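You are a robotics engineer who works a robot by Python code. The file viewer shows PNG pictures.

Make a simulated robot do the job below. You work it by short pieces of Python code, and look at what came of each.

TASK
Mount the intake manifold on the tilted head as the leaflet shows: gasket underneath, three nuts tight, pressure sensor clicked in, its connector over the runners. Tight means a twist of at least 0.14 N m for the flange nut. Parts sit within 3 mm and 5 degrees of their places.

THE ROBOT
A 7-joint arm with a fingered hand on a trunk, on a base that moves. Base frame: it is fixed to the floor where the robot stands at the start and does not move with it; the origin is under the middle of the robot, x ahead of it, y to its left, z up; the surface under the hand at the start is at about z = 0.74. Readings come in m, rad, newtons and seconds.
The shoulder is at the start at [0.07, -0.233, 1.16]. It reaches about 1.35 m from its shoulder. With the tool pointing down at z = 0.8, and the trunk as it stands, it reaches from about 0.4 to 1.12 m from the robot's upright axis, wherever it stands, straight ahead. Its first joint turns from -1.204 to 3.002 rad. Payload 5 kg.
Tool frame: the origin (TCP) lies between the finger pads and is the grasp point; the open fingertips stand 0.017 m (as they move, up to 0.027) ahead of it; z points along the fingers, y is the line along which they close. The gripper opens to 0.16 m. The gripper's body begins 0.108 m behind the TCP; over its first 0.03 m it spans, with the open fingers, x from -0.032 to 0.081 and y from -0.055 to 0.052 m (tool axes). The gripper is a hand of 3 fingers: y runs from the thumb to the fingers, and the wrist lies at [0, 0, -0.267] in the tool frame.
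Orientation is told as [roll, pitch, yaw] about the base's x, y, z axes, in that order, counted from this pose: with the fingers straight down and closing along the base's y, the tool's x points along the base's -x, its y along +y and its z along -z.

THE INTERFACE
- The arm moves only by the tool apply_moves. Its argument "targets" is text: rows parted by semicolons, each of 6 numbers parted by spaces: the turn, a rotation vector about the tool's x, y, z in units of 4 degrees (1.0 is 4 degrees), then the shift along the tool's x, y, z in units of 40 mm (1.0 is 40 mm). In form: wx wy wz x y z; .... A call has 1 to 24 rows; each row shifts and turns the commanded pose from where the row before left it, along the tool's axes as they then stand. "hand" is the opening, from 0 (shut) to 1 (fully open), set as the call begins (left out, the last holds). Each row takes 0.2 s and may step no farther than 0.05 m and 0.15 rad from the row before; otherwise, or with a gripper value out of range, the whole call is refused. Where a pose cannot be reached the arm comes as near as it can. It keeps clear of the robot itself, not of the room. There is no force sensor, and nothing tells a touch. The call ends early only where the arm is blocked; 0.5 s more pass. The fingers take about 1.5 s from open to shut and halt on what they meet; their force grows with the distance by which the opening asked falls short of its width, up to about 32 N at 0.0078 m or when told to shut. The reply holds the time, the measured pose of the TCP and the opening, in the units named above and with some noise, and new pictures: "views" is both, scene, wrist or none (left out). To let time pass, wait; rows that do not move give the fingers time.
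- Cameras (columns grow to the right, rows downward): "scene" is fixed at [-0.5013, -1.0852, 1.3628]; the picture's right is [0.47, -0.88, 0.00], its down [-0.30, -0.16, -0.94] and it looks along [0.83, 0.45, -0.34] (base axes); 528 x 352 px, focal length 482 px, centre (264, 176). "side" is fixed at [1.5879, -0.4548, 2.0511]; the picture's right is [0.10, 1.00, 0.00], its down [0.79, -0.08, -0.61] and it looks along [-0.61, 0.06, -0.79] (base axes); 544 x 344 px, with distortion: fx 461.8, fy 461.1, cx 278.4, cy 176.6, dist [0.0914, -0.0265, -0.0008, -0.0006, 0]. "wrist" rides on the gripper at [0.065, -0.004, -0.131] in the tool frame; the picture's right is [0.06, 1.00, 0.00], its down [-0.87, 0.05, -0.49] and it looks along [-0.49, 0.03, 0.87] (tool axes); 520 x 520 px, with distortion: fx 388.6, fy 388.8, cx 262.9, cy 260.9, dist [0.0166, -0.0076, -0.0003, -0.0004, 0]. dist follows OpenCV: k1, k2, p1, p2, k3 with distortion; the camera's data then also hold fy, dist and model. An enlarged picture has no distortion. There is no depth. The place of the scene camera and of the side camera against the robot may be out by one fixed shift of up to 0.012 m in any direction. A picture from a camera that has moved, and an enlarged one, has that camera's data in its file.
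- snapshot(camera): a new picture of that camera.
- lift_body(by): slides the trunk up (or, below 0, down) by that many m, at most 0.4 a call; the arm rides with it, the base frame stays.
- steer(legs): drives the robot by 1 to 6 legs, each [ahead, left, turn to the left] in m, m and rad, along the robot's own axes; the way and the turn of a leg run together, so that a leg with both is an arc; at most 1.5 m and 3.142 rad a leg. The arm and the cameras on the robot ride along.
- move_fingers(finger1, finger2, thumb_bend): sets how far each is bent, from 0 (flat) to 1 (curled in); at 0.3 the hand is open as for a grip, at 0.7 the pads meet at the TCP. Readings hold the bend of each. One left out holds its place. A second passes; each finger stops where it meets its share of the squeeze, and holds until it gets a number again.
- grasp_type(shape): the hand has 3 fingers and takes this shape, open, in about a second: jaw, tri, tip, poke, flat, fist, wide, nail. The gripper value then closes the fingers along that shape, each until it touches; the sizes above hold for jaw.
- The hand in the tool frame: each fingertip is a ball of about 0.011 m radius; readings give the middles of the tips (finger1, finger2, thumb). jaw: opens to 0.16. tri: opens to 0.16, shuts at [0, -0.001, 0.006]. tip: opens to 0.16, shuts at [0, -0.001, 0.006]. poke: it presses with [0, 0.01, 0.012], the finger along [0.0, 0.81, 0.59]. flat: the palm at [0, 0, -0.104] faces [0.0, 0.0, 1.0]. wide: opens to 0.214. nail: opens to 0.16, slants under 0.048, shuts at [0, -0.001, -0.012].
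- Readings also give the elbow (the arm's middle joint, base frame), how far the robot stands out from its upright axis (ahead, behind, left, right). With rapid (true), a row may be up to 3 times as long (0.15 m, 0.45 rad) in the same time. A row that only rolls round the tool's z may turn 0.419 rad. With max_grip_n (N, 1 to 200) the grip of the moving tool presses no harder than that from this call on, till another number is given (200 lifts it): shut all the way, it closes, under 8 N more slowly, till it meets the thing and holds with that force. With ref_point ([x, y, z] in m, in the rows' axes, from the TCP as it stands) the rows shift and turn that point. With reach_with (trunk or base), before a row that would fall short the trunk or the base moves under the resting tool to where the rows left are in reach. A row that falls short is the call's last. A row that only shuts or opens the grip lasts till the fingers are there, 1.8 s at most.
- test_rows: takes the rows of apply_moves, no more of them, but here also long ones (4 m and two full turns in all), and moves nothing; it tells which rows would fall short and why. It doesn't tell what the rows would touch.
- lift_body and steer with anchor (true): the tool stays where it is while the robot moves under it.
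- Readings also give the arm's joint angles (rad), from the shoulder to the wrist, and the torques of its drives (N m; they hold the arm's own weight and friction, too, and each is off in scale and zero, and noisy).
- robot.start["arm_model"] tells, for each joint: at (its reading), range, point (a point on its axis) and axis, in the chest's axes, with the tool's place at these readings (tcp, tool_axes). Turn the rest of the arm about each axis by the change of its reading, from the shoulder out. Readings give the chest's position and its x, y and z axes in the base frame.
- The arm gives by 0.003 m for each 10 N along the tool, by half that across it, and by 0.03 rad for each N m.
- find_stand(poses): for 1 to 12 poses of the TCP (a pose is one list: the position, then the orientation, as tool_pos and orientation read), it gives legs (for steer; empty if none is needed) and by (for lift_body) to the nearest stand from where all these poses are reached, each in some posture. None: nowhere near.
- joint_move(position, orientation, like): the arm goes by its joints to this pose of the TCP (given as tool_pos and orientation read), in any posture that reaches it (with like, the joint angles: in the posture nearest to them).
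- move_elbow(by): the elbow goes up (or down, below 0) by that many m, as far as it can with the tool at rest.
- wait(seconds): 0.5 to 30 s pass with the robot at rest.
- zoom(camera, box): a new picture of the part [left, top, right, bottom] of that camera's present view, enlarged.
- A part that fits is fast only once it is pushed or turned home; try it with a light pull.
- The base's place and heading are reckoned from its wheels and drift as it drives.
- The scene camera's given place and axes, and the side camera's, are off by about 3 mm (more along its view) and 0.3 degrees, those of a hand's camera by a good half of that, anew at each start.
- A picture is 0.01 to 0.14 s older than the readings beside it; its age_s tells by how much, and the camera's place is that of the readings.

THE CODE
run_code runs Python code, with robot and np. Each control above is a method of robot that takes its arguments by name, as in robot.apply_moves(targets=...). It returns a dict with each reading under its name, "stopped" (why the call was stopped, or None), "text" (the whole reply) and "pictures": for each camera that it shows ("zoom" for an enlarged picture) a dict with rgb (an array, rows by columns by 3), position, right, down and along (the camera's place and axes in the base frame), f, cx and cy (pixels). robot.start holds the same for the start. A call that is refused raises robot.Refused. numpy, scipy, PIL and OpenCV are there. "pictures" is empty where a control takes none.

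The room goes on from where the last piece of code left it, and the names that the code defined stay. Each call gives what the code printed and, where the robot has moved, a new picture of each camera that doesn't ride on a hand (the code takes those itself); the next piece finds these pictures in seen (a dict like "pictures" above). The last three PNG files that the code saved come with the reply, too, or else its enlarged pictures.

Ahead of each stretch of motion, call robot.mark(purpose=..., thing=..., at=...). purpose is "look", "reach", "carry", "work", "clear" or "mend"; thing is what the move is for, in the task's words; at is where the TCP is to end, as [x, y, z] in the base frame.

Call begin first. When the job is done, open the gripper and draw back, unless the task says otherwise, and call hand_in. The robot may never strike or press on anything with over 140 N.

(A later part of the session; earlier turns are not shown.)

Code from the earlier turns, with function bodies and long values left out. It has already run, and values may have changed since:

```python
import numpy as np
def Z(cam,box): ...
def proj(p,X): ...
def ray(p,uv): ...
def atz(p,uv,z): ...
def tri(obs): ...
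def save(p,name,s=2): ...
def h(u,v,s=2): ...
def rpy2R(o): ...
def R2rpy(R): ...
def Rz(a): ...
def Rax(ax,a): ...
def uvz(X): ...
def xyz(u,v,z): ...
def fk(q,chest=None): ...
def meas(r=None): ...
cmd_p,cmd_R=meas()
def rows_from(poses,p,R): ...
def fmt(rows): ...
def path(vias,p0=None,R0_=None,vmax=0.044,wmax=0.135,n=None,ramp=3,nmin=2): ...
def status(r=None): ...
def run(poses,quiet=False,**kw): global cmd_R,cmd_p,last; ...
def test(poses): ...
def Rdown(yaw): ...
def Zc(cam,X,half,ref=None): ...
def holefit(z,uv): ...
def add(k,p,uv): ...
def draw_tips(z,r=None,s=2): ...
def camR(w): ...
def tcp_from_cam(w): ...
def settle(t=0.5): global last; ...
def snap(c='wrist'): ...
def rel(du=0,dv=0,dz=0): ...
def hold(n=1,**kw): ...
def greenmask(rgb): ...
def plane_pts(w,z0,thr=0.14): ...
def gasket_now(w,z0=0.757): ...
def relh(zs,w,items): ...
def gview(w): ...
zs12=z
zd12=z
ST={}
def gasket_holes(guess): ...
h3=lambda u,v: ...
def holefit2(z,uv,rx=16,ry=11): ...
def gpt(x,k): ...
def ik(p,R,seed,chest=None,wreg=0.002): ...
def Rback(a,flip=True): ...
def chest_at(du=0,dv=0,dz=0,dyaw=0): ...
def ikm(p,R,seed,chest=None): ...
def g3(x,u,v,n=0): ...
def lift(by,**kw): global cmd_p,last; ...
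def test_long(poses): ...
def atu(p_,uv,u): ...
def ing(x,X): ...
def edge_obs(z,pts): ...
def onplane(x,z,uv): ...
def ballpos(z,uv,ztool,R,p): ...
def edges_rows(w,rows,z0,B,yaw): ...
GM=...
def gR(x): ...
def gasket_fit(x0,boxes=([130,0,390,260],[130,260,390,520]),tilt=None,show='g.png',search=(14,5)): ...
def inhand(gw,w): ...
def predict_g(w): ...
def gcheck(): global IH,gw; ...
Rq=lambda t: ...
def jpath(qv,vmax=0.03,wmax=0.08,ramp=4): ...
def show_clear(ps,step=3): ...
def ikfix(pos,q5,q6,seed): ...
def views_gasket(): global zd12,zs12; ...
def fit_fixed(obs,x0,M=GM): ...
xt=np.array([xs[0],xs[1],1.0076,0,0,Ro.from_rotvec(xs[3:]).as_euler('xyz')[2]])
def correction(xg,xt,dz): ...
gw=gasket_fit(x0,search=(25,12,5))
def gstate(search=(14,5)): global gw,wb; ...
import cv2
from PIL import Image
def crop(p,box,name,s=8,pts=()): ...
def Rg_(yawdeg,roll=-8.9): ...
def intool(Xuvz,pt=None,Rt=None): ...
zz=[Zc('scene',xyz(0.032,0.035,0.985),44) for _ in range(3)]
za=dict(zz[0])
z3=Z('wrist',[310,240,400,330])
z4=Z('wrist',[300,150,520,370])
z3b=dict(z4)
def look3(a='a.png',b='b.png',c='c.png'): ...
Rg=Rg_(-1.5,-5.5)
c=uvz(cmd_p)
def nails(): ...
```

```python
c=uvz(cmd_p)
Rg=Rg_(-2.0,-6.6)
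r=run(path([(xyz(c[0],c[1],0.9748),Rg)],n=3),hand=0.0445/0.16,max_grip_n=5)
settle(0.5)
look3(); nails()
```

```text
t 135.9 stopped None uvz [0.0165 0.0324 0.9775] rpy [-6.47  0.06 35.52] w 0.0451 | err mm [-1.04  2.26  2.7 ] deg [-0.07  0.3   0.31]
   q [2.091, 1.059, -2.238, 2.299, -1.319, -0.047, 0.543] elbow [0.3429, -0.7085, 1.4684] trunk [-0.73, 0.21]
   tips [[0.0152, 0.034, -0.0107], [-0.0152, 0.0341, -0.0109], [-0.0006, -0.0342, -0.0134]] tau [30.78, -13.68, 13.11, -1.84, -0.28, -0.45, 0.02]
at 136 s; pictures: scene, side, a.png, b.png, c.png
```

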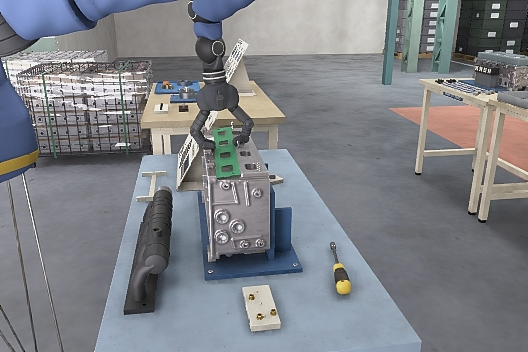

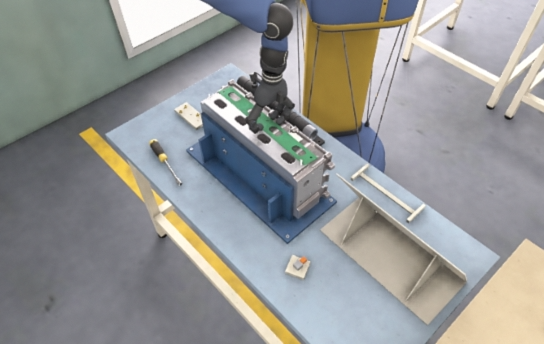

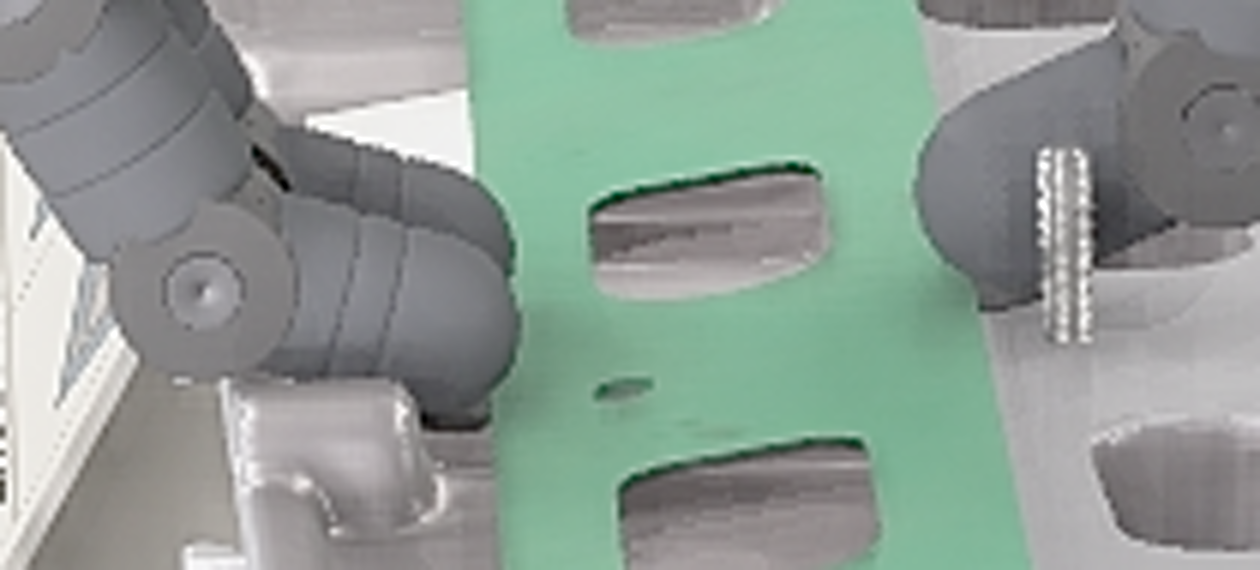

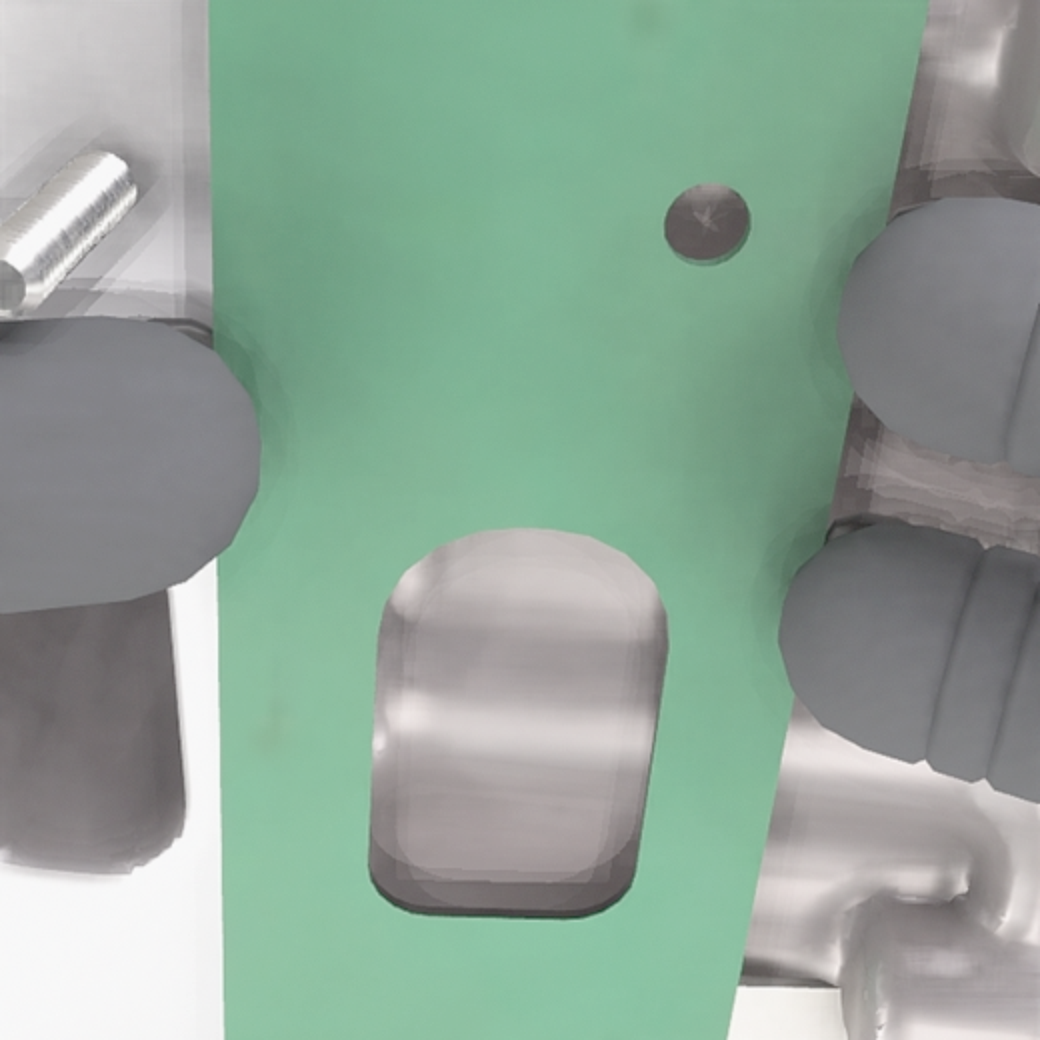

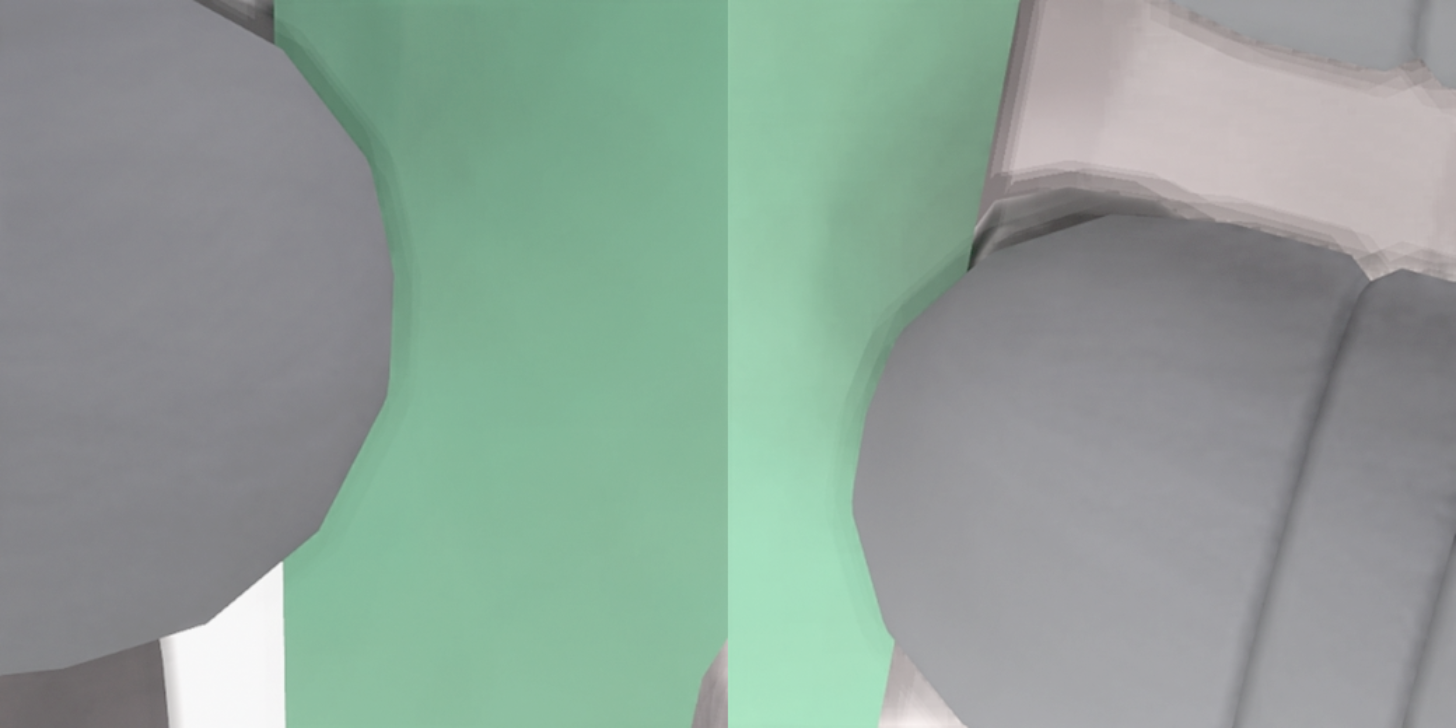

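```python
c=uvz(cmd_p)
robot.mark(purpose='carry', thing='gasket', at=list(map(float,xyz(0.017,-0.016,1.012))))
r=run(path([(xyz(c[0],c[1]+0.001,0.9845),Rg_(-1.5,-4.0))],n=4),max_grip_n=4)
settle(0.5)
gstate(); nails()
z=Zc('scene',xyz(0.0,0.03,0.99),44); save(z,'a.png',2)
```

```text
t 137.5 stopped None uvz [0.0154 0.0314 0.9875] rpy [-4.3  -0.11 35.7 ] w 0.045 | err mm [-2.13  0.33  3.  ] deg [-0.24 -0.18 -0.01]
   q [2.107, 1.082, -2.225, 2.288, -1.323, 0.0, 0.511] elbow [0.3299, -0.7151, 1.4694] trunk [-0.73, 0.21]
   tips [[0.0152, 0.034, -0.0107], [-0.0152, 0.0341, -0.0109], [-0.0006, -0.0342, -0.0134]] tau [31.65, -15.02, 15.55, -1.22, 0.23, -0.26, 0.13]
fit n 122 med 0.089 B [ -3.9  47.4 987.4] rot [-7.45 -0.59 -2.02]
tcp in g [ 18.6 -15.   -4.5] [  -0.76    5.02 -179.41] cam tcp [0.0141 0.0314 0.9851]
at 138 s; pictures: scene, side, g.png, c.png, a.png
```

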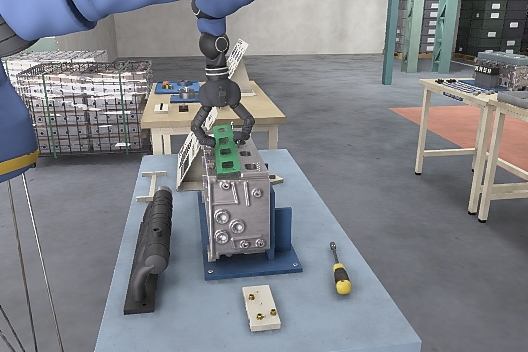

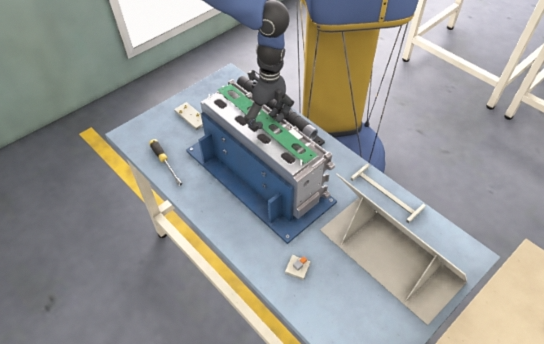

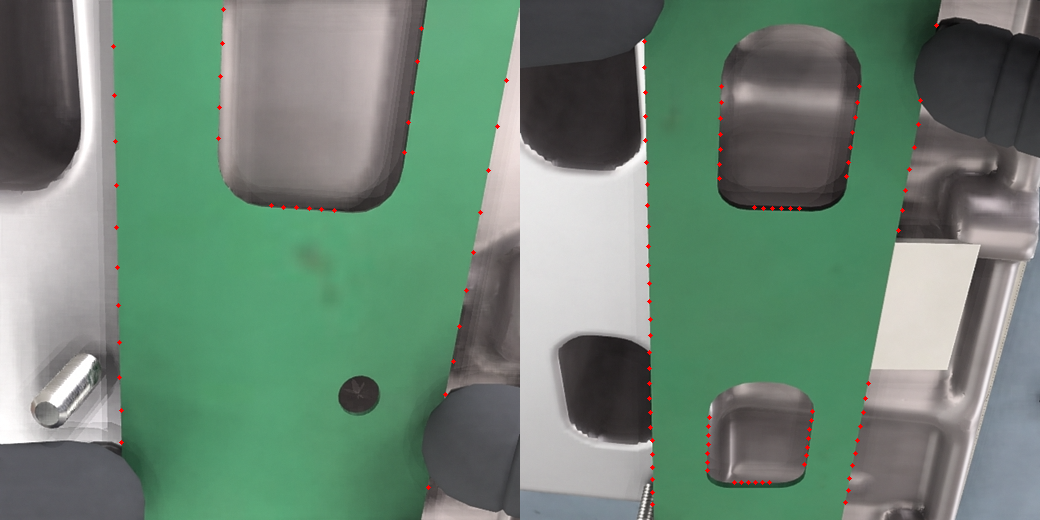

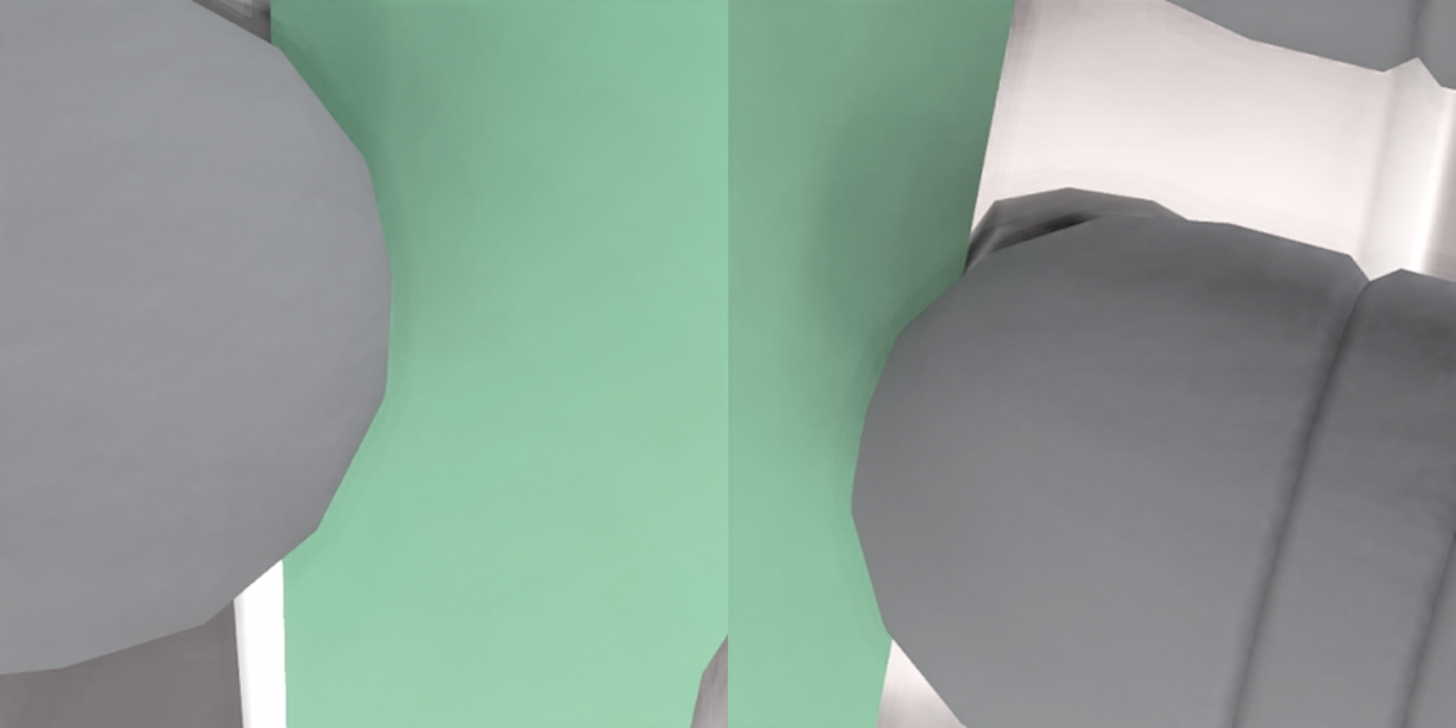

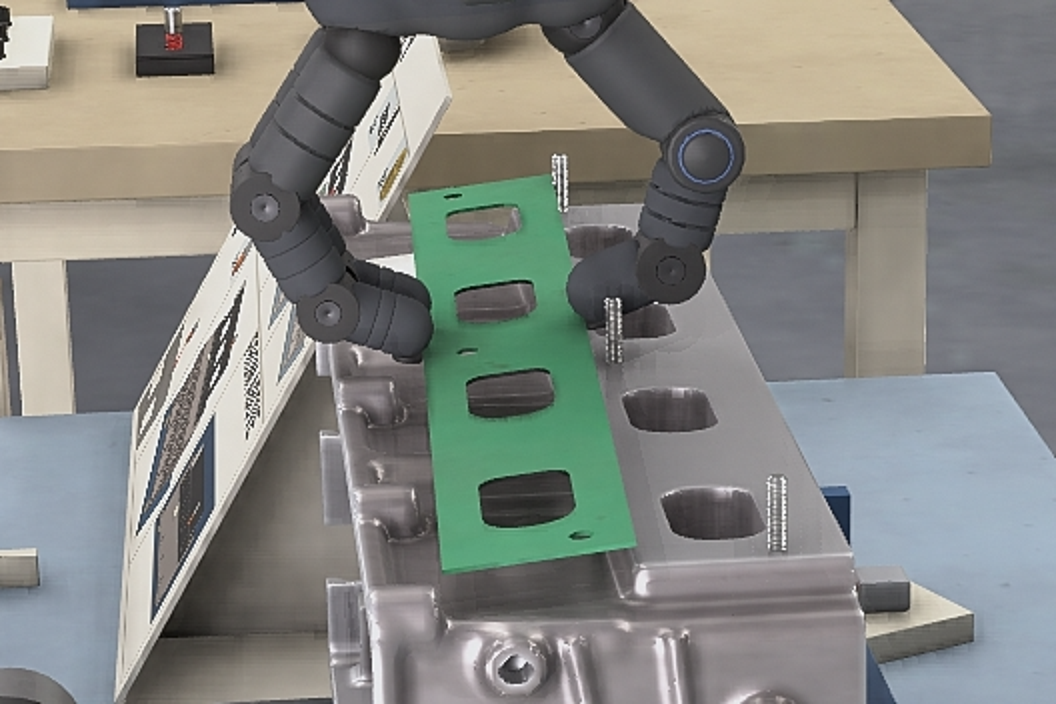

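```python
from scipy.spatial.transform import Rotation as Rot
def gRot(x): return gR(x)
print(np.round(gR(gw),3))
g_now=gw.copy(); g_now[3]+=np.radians(1.0)   # fit's roll bias in this orientation
g_tar=np.array([-0.002,-0.003,1.0145,0,np.radians(1.4),np.radians(0.43)])
def hand_for(g_now,g_tar,p=None,R=None):
    p=cmd_p if p is None else p; R=cmd_R if R is None else R
    o0=g3(g_now,0,0); o1=g3(g_tar,0,0)
    def ax(x):
        o=g3(x,0,0); a=g3(x,1,0)-o; b=g3(x,0,1)-o
        return np.array([a,b,np.cross(a,b)]).T
    dR=ax(g_tar)@ax(g_now).T
    return o1+dR@(p-o0), dR@R
pn,Rn=hand_for(g_now,g_tar)
print(uvz(pn),np.degrees(R2rpy(Rn)))
c=uvz(cmd_p); cn=uvz(pn)
Rm=Rot.from_rotvec(0.7*Rot.from_matrix(Rn@cmd_R.T).as_rotvec()).as_matrix()@cmd_R
ps=path([(xyz(c[0],c[1]+0.002,1.002),Rm),(xyz(c[0]+0.001,c[1]-0.003,cn[2]+0.004),Rn),(xyz(cn[0],cn[1]+0.008,cn[2]+0.003),Rn),(pn,Rn)],vmax=0.009,wmax=0.03)
print(len(ps)); print(test(ps))
```

```text
[[ 0.817 -0.57  -0.083]
 [ 0.576  0.811  0.1  ]
 [ 0.01  -0.13   0.992]]
[ 0.0199 -0.018   1.0091] [ 2.4782  1.8081 38.206 ]
13
every row is in reach
fingertips at the last pose, as now bent (base frame): [[0.565, -0.414, 1.024], [0.589, -0.395, 1.023], [0.619, -0.458, 1.023]]
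None
at 138 s; pictures: scene, side
```

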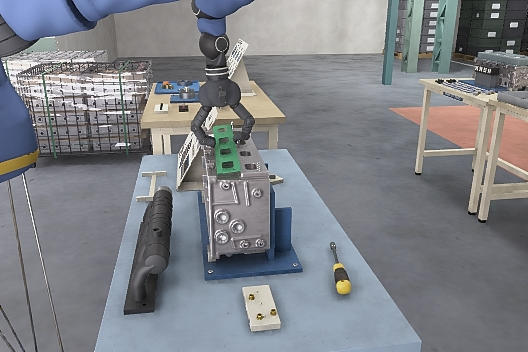

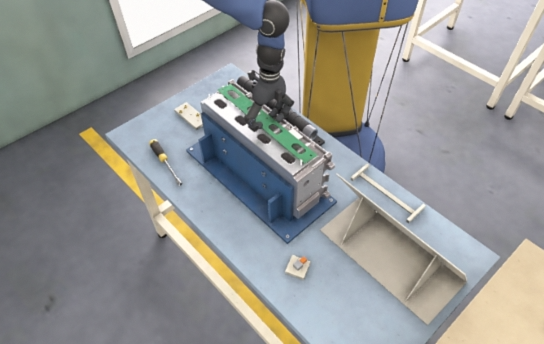

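```python
r=run(ps)
settle(0.5)
gw=g_tar.copy(); gw[3]=-0.017
gstate()
print(ST if 'ST' in globals() else None, xt)
views_gasket()
```

```text
t 140.9 stopped None uvz [ 0.019  -0.0163  1.0113] rpy [ 2.35  1.95 38.22] w 0.045 | err mm [-0.92  1.71  2.23] deg [-0.19  0.03  0.01]
   q [2.138, 1.11, -2.218, 2.122, -1.358, 0.183, 0.279] elbow [0.3161, -0.7243, 1.4685] trunk [-0.73, 0.21]
   tips [[0.0152, 0.034, -0.0107], [-0.0152, 0.0341, -0.0109], [-0.0006, -0.0342, -0.0134]] tau [32.91, -17.82, 16.04, -1.79, 0.46, -0.23, -0.18]
fit n 119 med 0.062 B [  -0.8   -2.3 1015.4] rot [-0.98  1.57  0.47]
tcp in g [ 18.5 -15.   -4.4] [  -0.62    5.27 -179.42] cam tcp [ 0.0176 -0.0172  1.0107]
{'C': array([ 0.4314, -0.5697,  1.0076]), 'B': array([ 0.5715, -0.4285,  1.0076]), 'A': array([ 0.7356, -0.3042,  1.0076])} [-0.0005  0.0006  1.0076  0.      0.      0.0073]
at 141 s; pictures: scene, side, g.png, a.png, b.png
```

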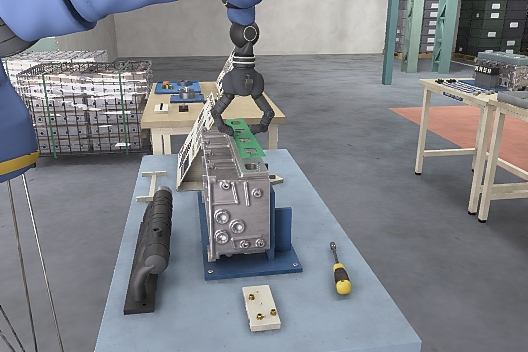

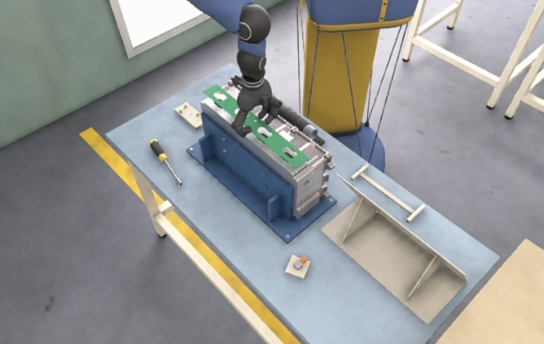

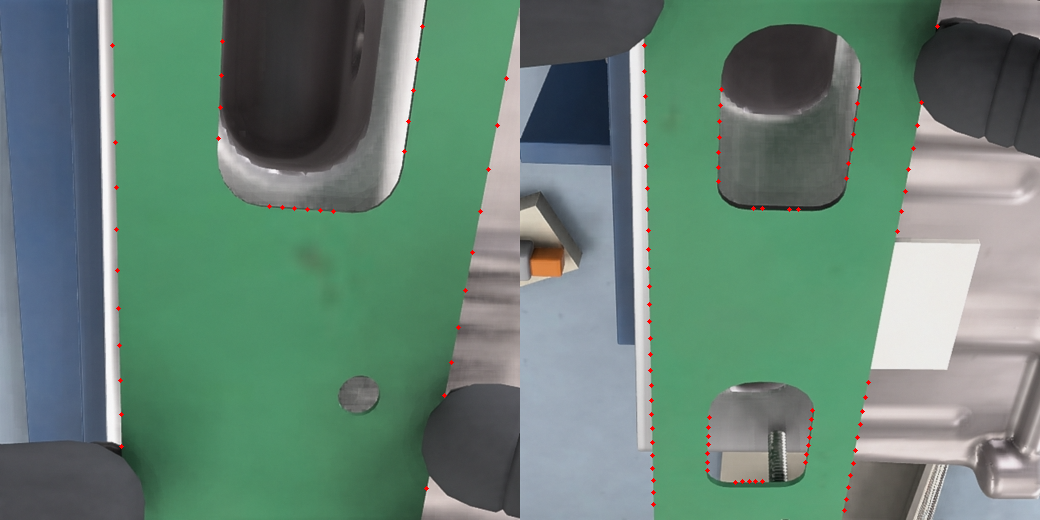

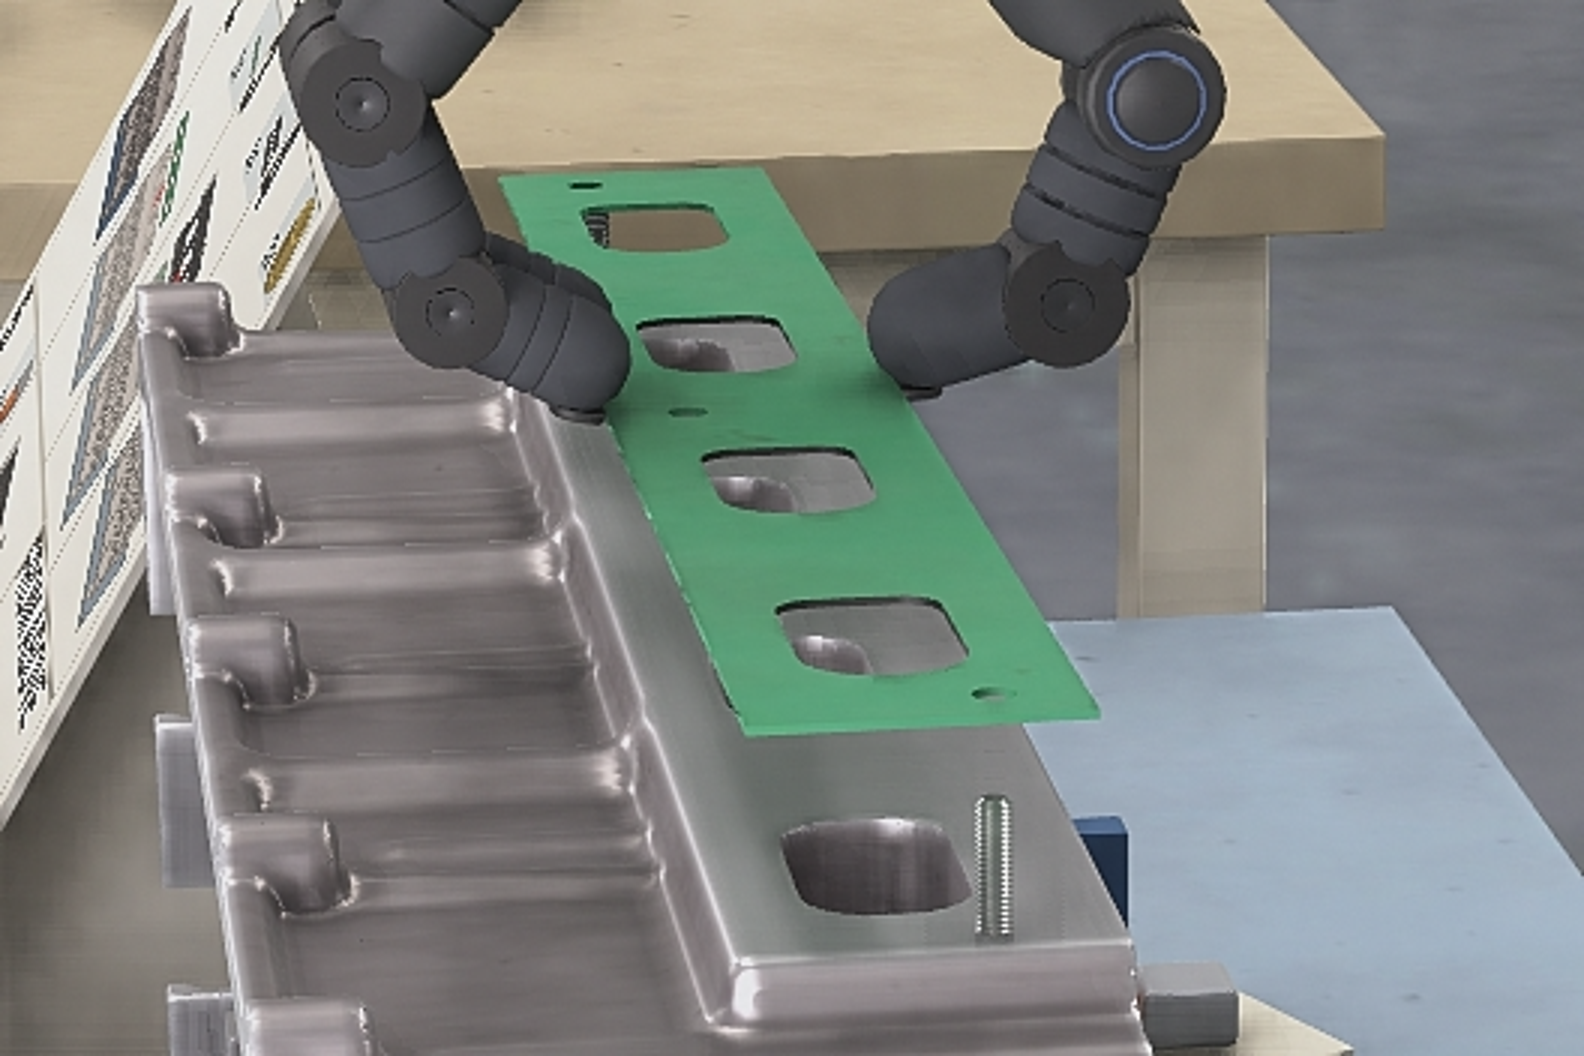

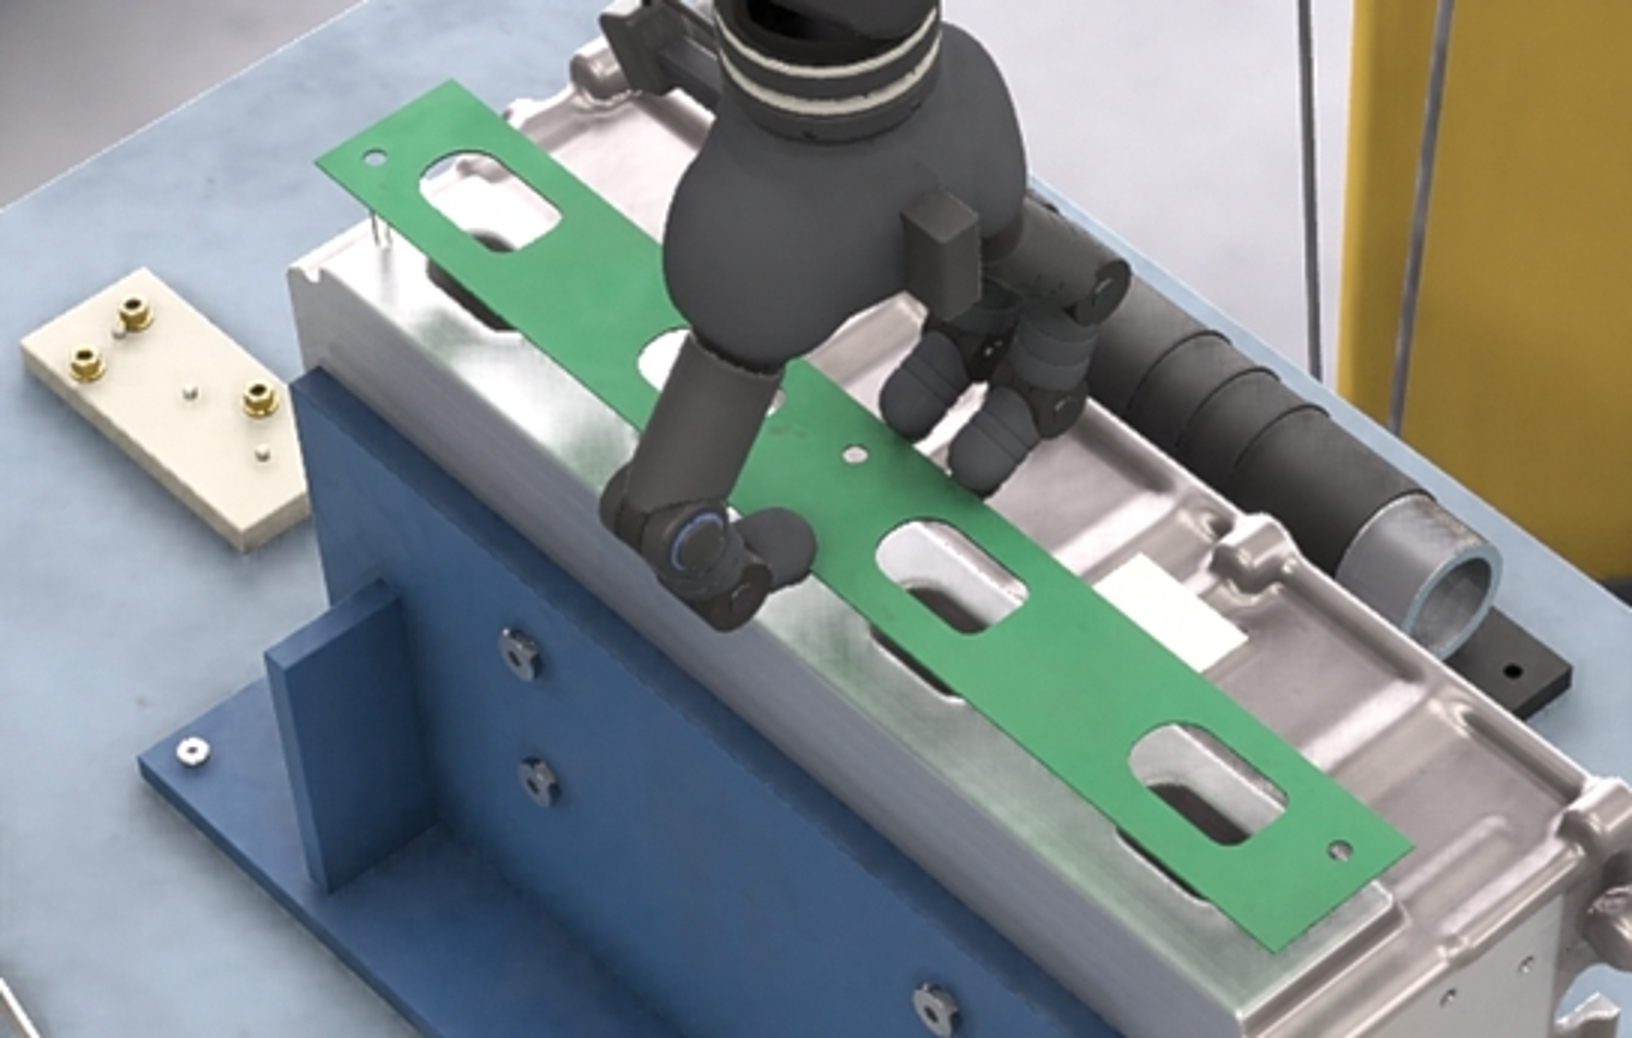

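```python
from scipy import ndimage as ndi
def greenness(rgb):
    f=rgb.astype(float); return (f[...,1]-0.5*(f[...,0]+f[...,2]))
def hole_c(p,uv,rad):
    g=greenness(p['rgb']); x0,y0=uv
    for it in range(3):
        yy,xx=np.mgrid[int(y0-rad):int(y0+rad)+2,int(x0-rad):int(x0+rad)+2]
        sub=g[yy,xx]; ring=np.median(np.r_[sub[0],sub[-1],sub[:,0],sub[:,-1]])
        wgt=np.clip((ring-sub)/(ring-sub.min())-0.25,0,0.5)
        x0,y0=(wgt*xx).sum()/wgt.sum(),(wgt*yy).sum()/wgt.sum()
    return np.array([x0,y0])
os_={'A':h3(585,185),'B':h3(687,412),'C':h3(989,693),'Af':h3(499,178),'Ab':h3(762,167),'Cf':h3(746,733),'Cb':h3(1100,714)}
od_={'A':h3(1339,850),'B':h3(855,454),'C':h3(374,157),'Af':h3(1414,848),'Ab':h3(1275,953),'Cf':h3(452,79),'Cb':h3(314,162)}
for k in 'ABC':
    os_[k]=hole_c(zs12,os_[k],8); od_[k]=hole_c(zd12,od_[k],6)
for k in os_:
    t=tri([(zs12,os_[k]),(zd12,od_[k])])
    X=t[0] if isinstance(t,tuple) else t
    print(k,np.round(1000*uvz(X),1), (np.round(1000*(uvz(X)-uvz(ST[k])),1) if k in ST else ''), t[1] if isinstance(t,tuple) else '')
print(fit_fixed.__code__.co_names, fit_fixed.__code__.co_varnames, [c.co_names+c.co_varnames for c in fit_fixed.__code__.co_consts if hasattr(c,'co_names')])
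a=Z('wrist',[215,430,305,520]); save(a,'a.png',2)
b=Zc('side',ST['A'],46); save(b,'b.png',2)
c_=Zc('scene',ST['A'],44); save(c_,'c.png',2)
```

```text
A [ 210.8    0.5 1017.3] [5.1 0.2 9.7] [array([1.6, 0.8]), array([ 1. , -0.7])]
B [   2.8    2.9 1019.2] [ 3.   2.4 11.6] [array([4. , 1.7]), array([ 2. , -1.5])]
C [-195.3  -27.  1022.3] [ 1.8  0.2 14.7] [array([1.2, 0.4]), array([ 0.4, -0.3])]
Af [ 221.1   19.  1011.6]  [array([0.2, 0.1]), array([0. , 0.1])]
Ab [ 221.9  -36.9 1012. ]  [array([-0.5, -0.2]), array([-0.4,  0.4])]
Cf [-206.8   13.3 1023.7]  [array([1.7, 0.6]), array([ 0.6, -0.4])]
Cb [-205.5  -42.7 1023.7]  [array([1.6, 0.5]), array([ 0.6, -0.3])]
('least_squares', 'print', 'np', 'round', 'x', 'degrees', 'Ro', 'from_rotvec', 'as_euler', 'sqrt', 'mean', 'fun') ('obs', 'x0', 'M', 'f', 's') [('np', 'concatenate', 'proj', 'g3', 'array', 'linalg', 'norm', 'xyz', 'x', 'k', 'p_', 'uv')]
at 141 s; pictures: a.png, b.png, c.png
```

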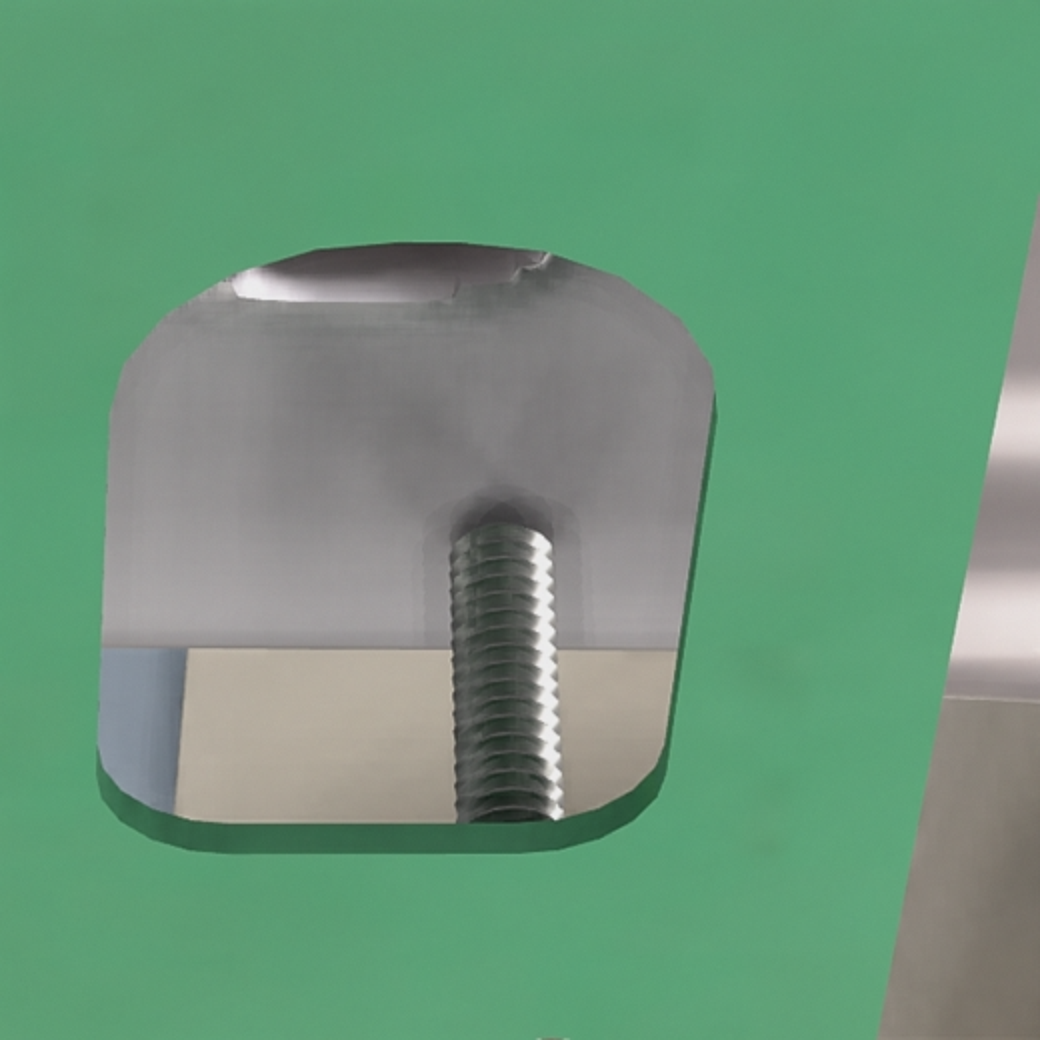

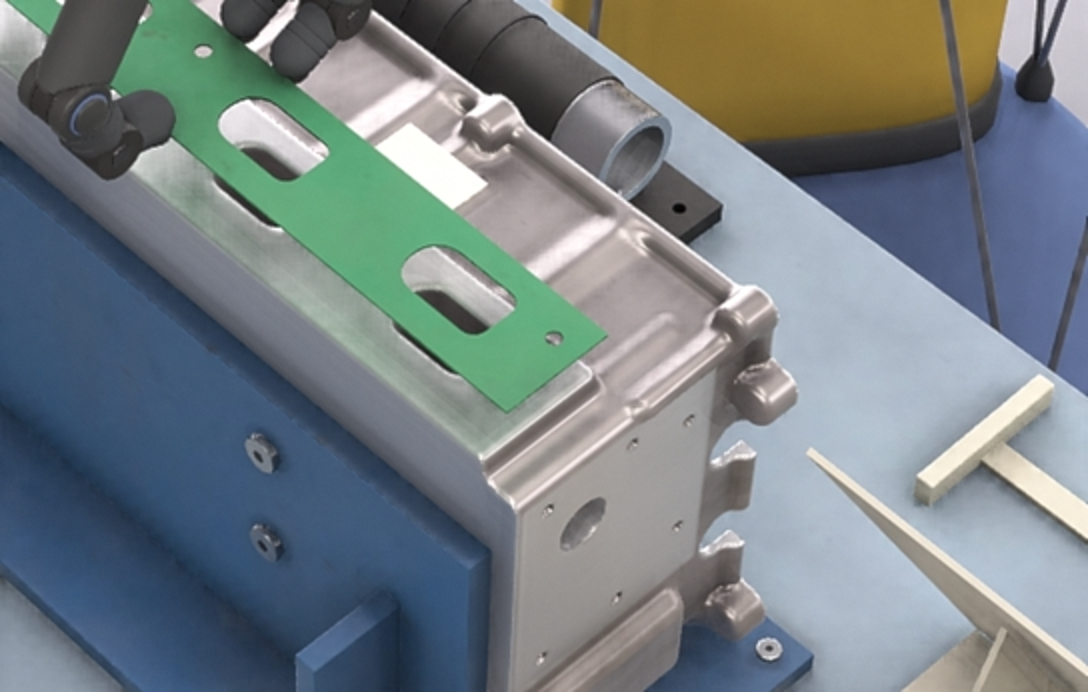

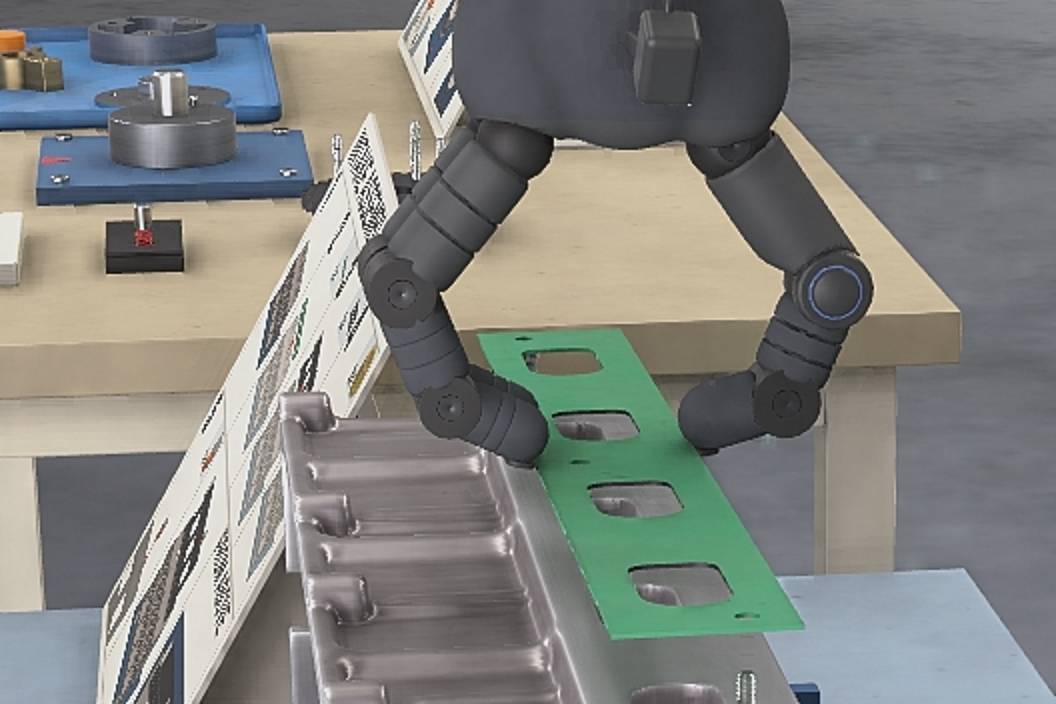

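```python
from scipy.optimize import least_squares
def edge_obs(p,x,segs,search=3.0):
    g=ndi.gaussian_filter(greenness(p['rgb']),0.5); out=[]
    for (a,b,nrm,n) in segs:
        for t in np.linspace(0,1,n):
            m=np.array(a)*(1-t)+np.array(b)*t
            q=np.array(proj(p,g3(x,*m))); tdir=np.array(b)-np.array(a); tdir/=np.linalg.norm(tdir)
            tq=np.array(proj(p,g3(x,*(m+0.001*tdir))))-q; tq/=np.linalg.norm(tq)
            nn=np.array([-tq[1],tq[0]])
            if nn@(np.array(proj(p,g3(x,*(m+0.001*np.array(nrm)))))-q)<0: nn=-nn
            s=np.arange(-search-1.5,search+1.51,0.25)
            prof=ndi.map_coordinates(g,[q[1]+s*nn[1],q[0]+s*nn[0]],order=1,mode='nearest')
            gin,gout=prof[:4].mean(),prof[-4:].mean()
            if gin<30 or gout>18: continue
            mid=0.5*(gin+gout); k=np.where((prof[:-1]>=mid)&(prof[1:]<mid))[0]
            if len(k)!=1: continue
            k=k[0]; s0=s[k]+0.25*(prof[k]-mid)/(prof[k]-prof[k+1])
            out.append((p,m,q+s0*nn,nn))
    return out
F,Bk,EA,EC=0.0147,-0.0412,0.2192,-0.2088
SEG=[((EC+.004,F),(-0.03,F),(0,1),25),((0.14,F),(EA-.004,F),(0,1),14),((EC+.004,Bk),(-0.05,Bk),(0,-1),22),((0.07,Bk),(EA-.004,Bk),(0,-1),22),((EA,F-.004),(EA,Bk+.004),(1,0),12),((EC,F-.004),(EC,Bk+.004),(-1,0),12)]
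def fixfit(x0,show=True):
    global zs12,zd12
    views_gasket()
    x=np.array(x0,float)
    for search in (5,2.5):
        ob=edge_obs(zs12,x,SEG,search)+edge_obs(zd12,x,SEG,search)
        def f(y):
            res=[]
            for p,m,q,nn in ob:
                X=g3(y,*m)
                # silhouette is the bottom edge where the side wall is seen
                Xb=g3(y,m[0],m[1],-0.0016)
                d=max(nn@(np.array(proj(p,X))-q),nn@(np.array(proj(p,Xb))-q)) 
                res.append(d)
            return np.array(res)
        s=least_squares(f,x,loss='soft_l1',f_scale=0.3,x_scale=[1e-3]*3+[5e-3]*3); x=s.x
    print('n',len(ob),'med',round(np.median(abs(s.fun)),2),'B',np.round(1000*x[:3],1),'rot',np.round(np.degrees(x[3:]),2))
    for k in 'ABC': print('  hole',k,'- stud top',np.round(1000*(uvz(g3(x,*GM[k]))-uvz(ST[k])),2))
    return x
xg=fixfit([0.0023,0.00135,1.0179,0,np.radians(1.6),np.radians(0.77)])
```

```text
n 203 med 0.19 B [   1.9    1.6 1018.3] rot [-0.28  1.55  0.77]
  hole A - stud top [1.8  2.33 5.19]
  hole B - stud top [ 2.07  1.13 10.75]
  hole C - stud top [ 2.21  0.3  16.21]
at 141 s; pictures: a.png, b.png
```

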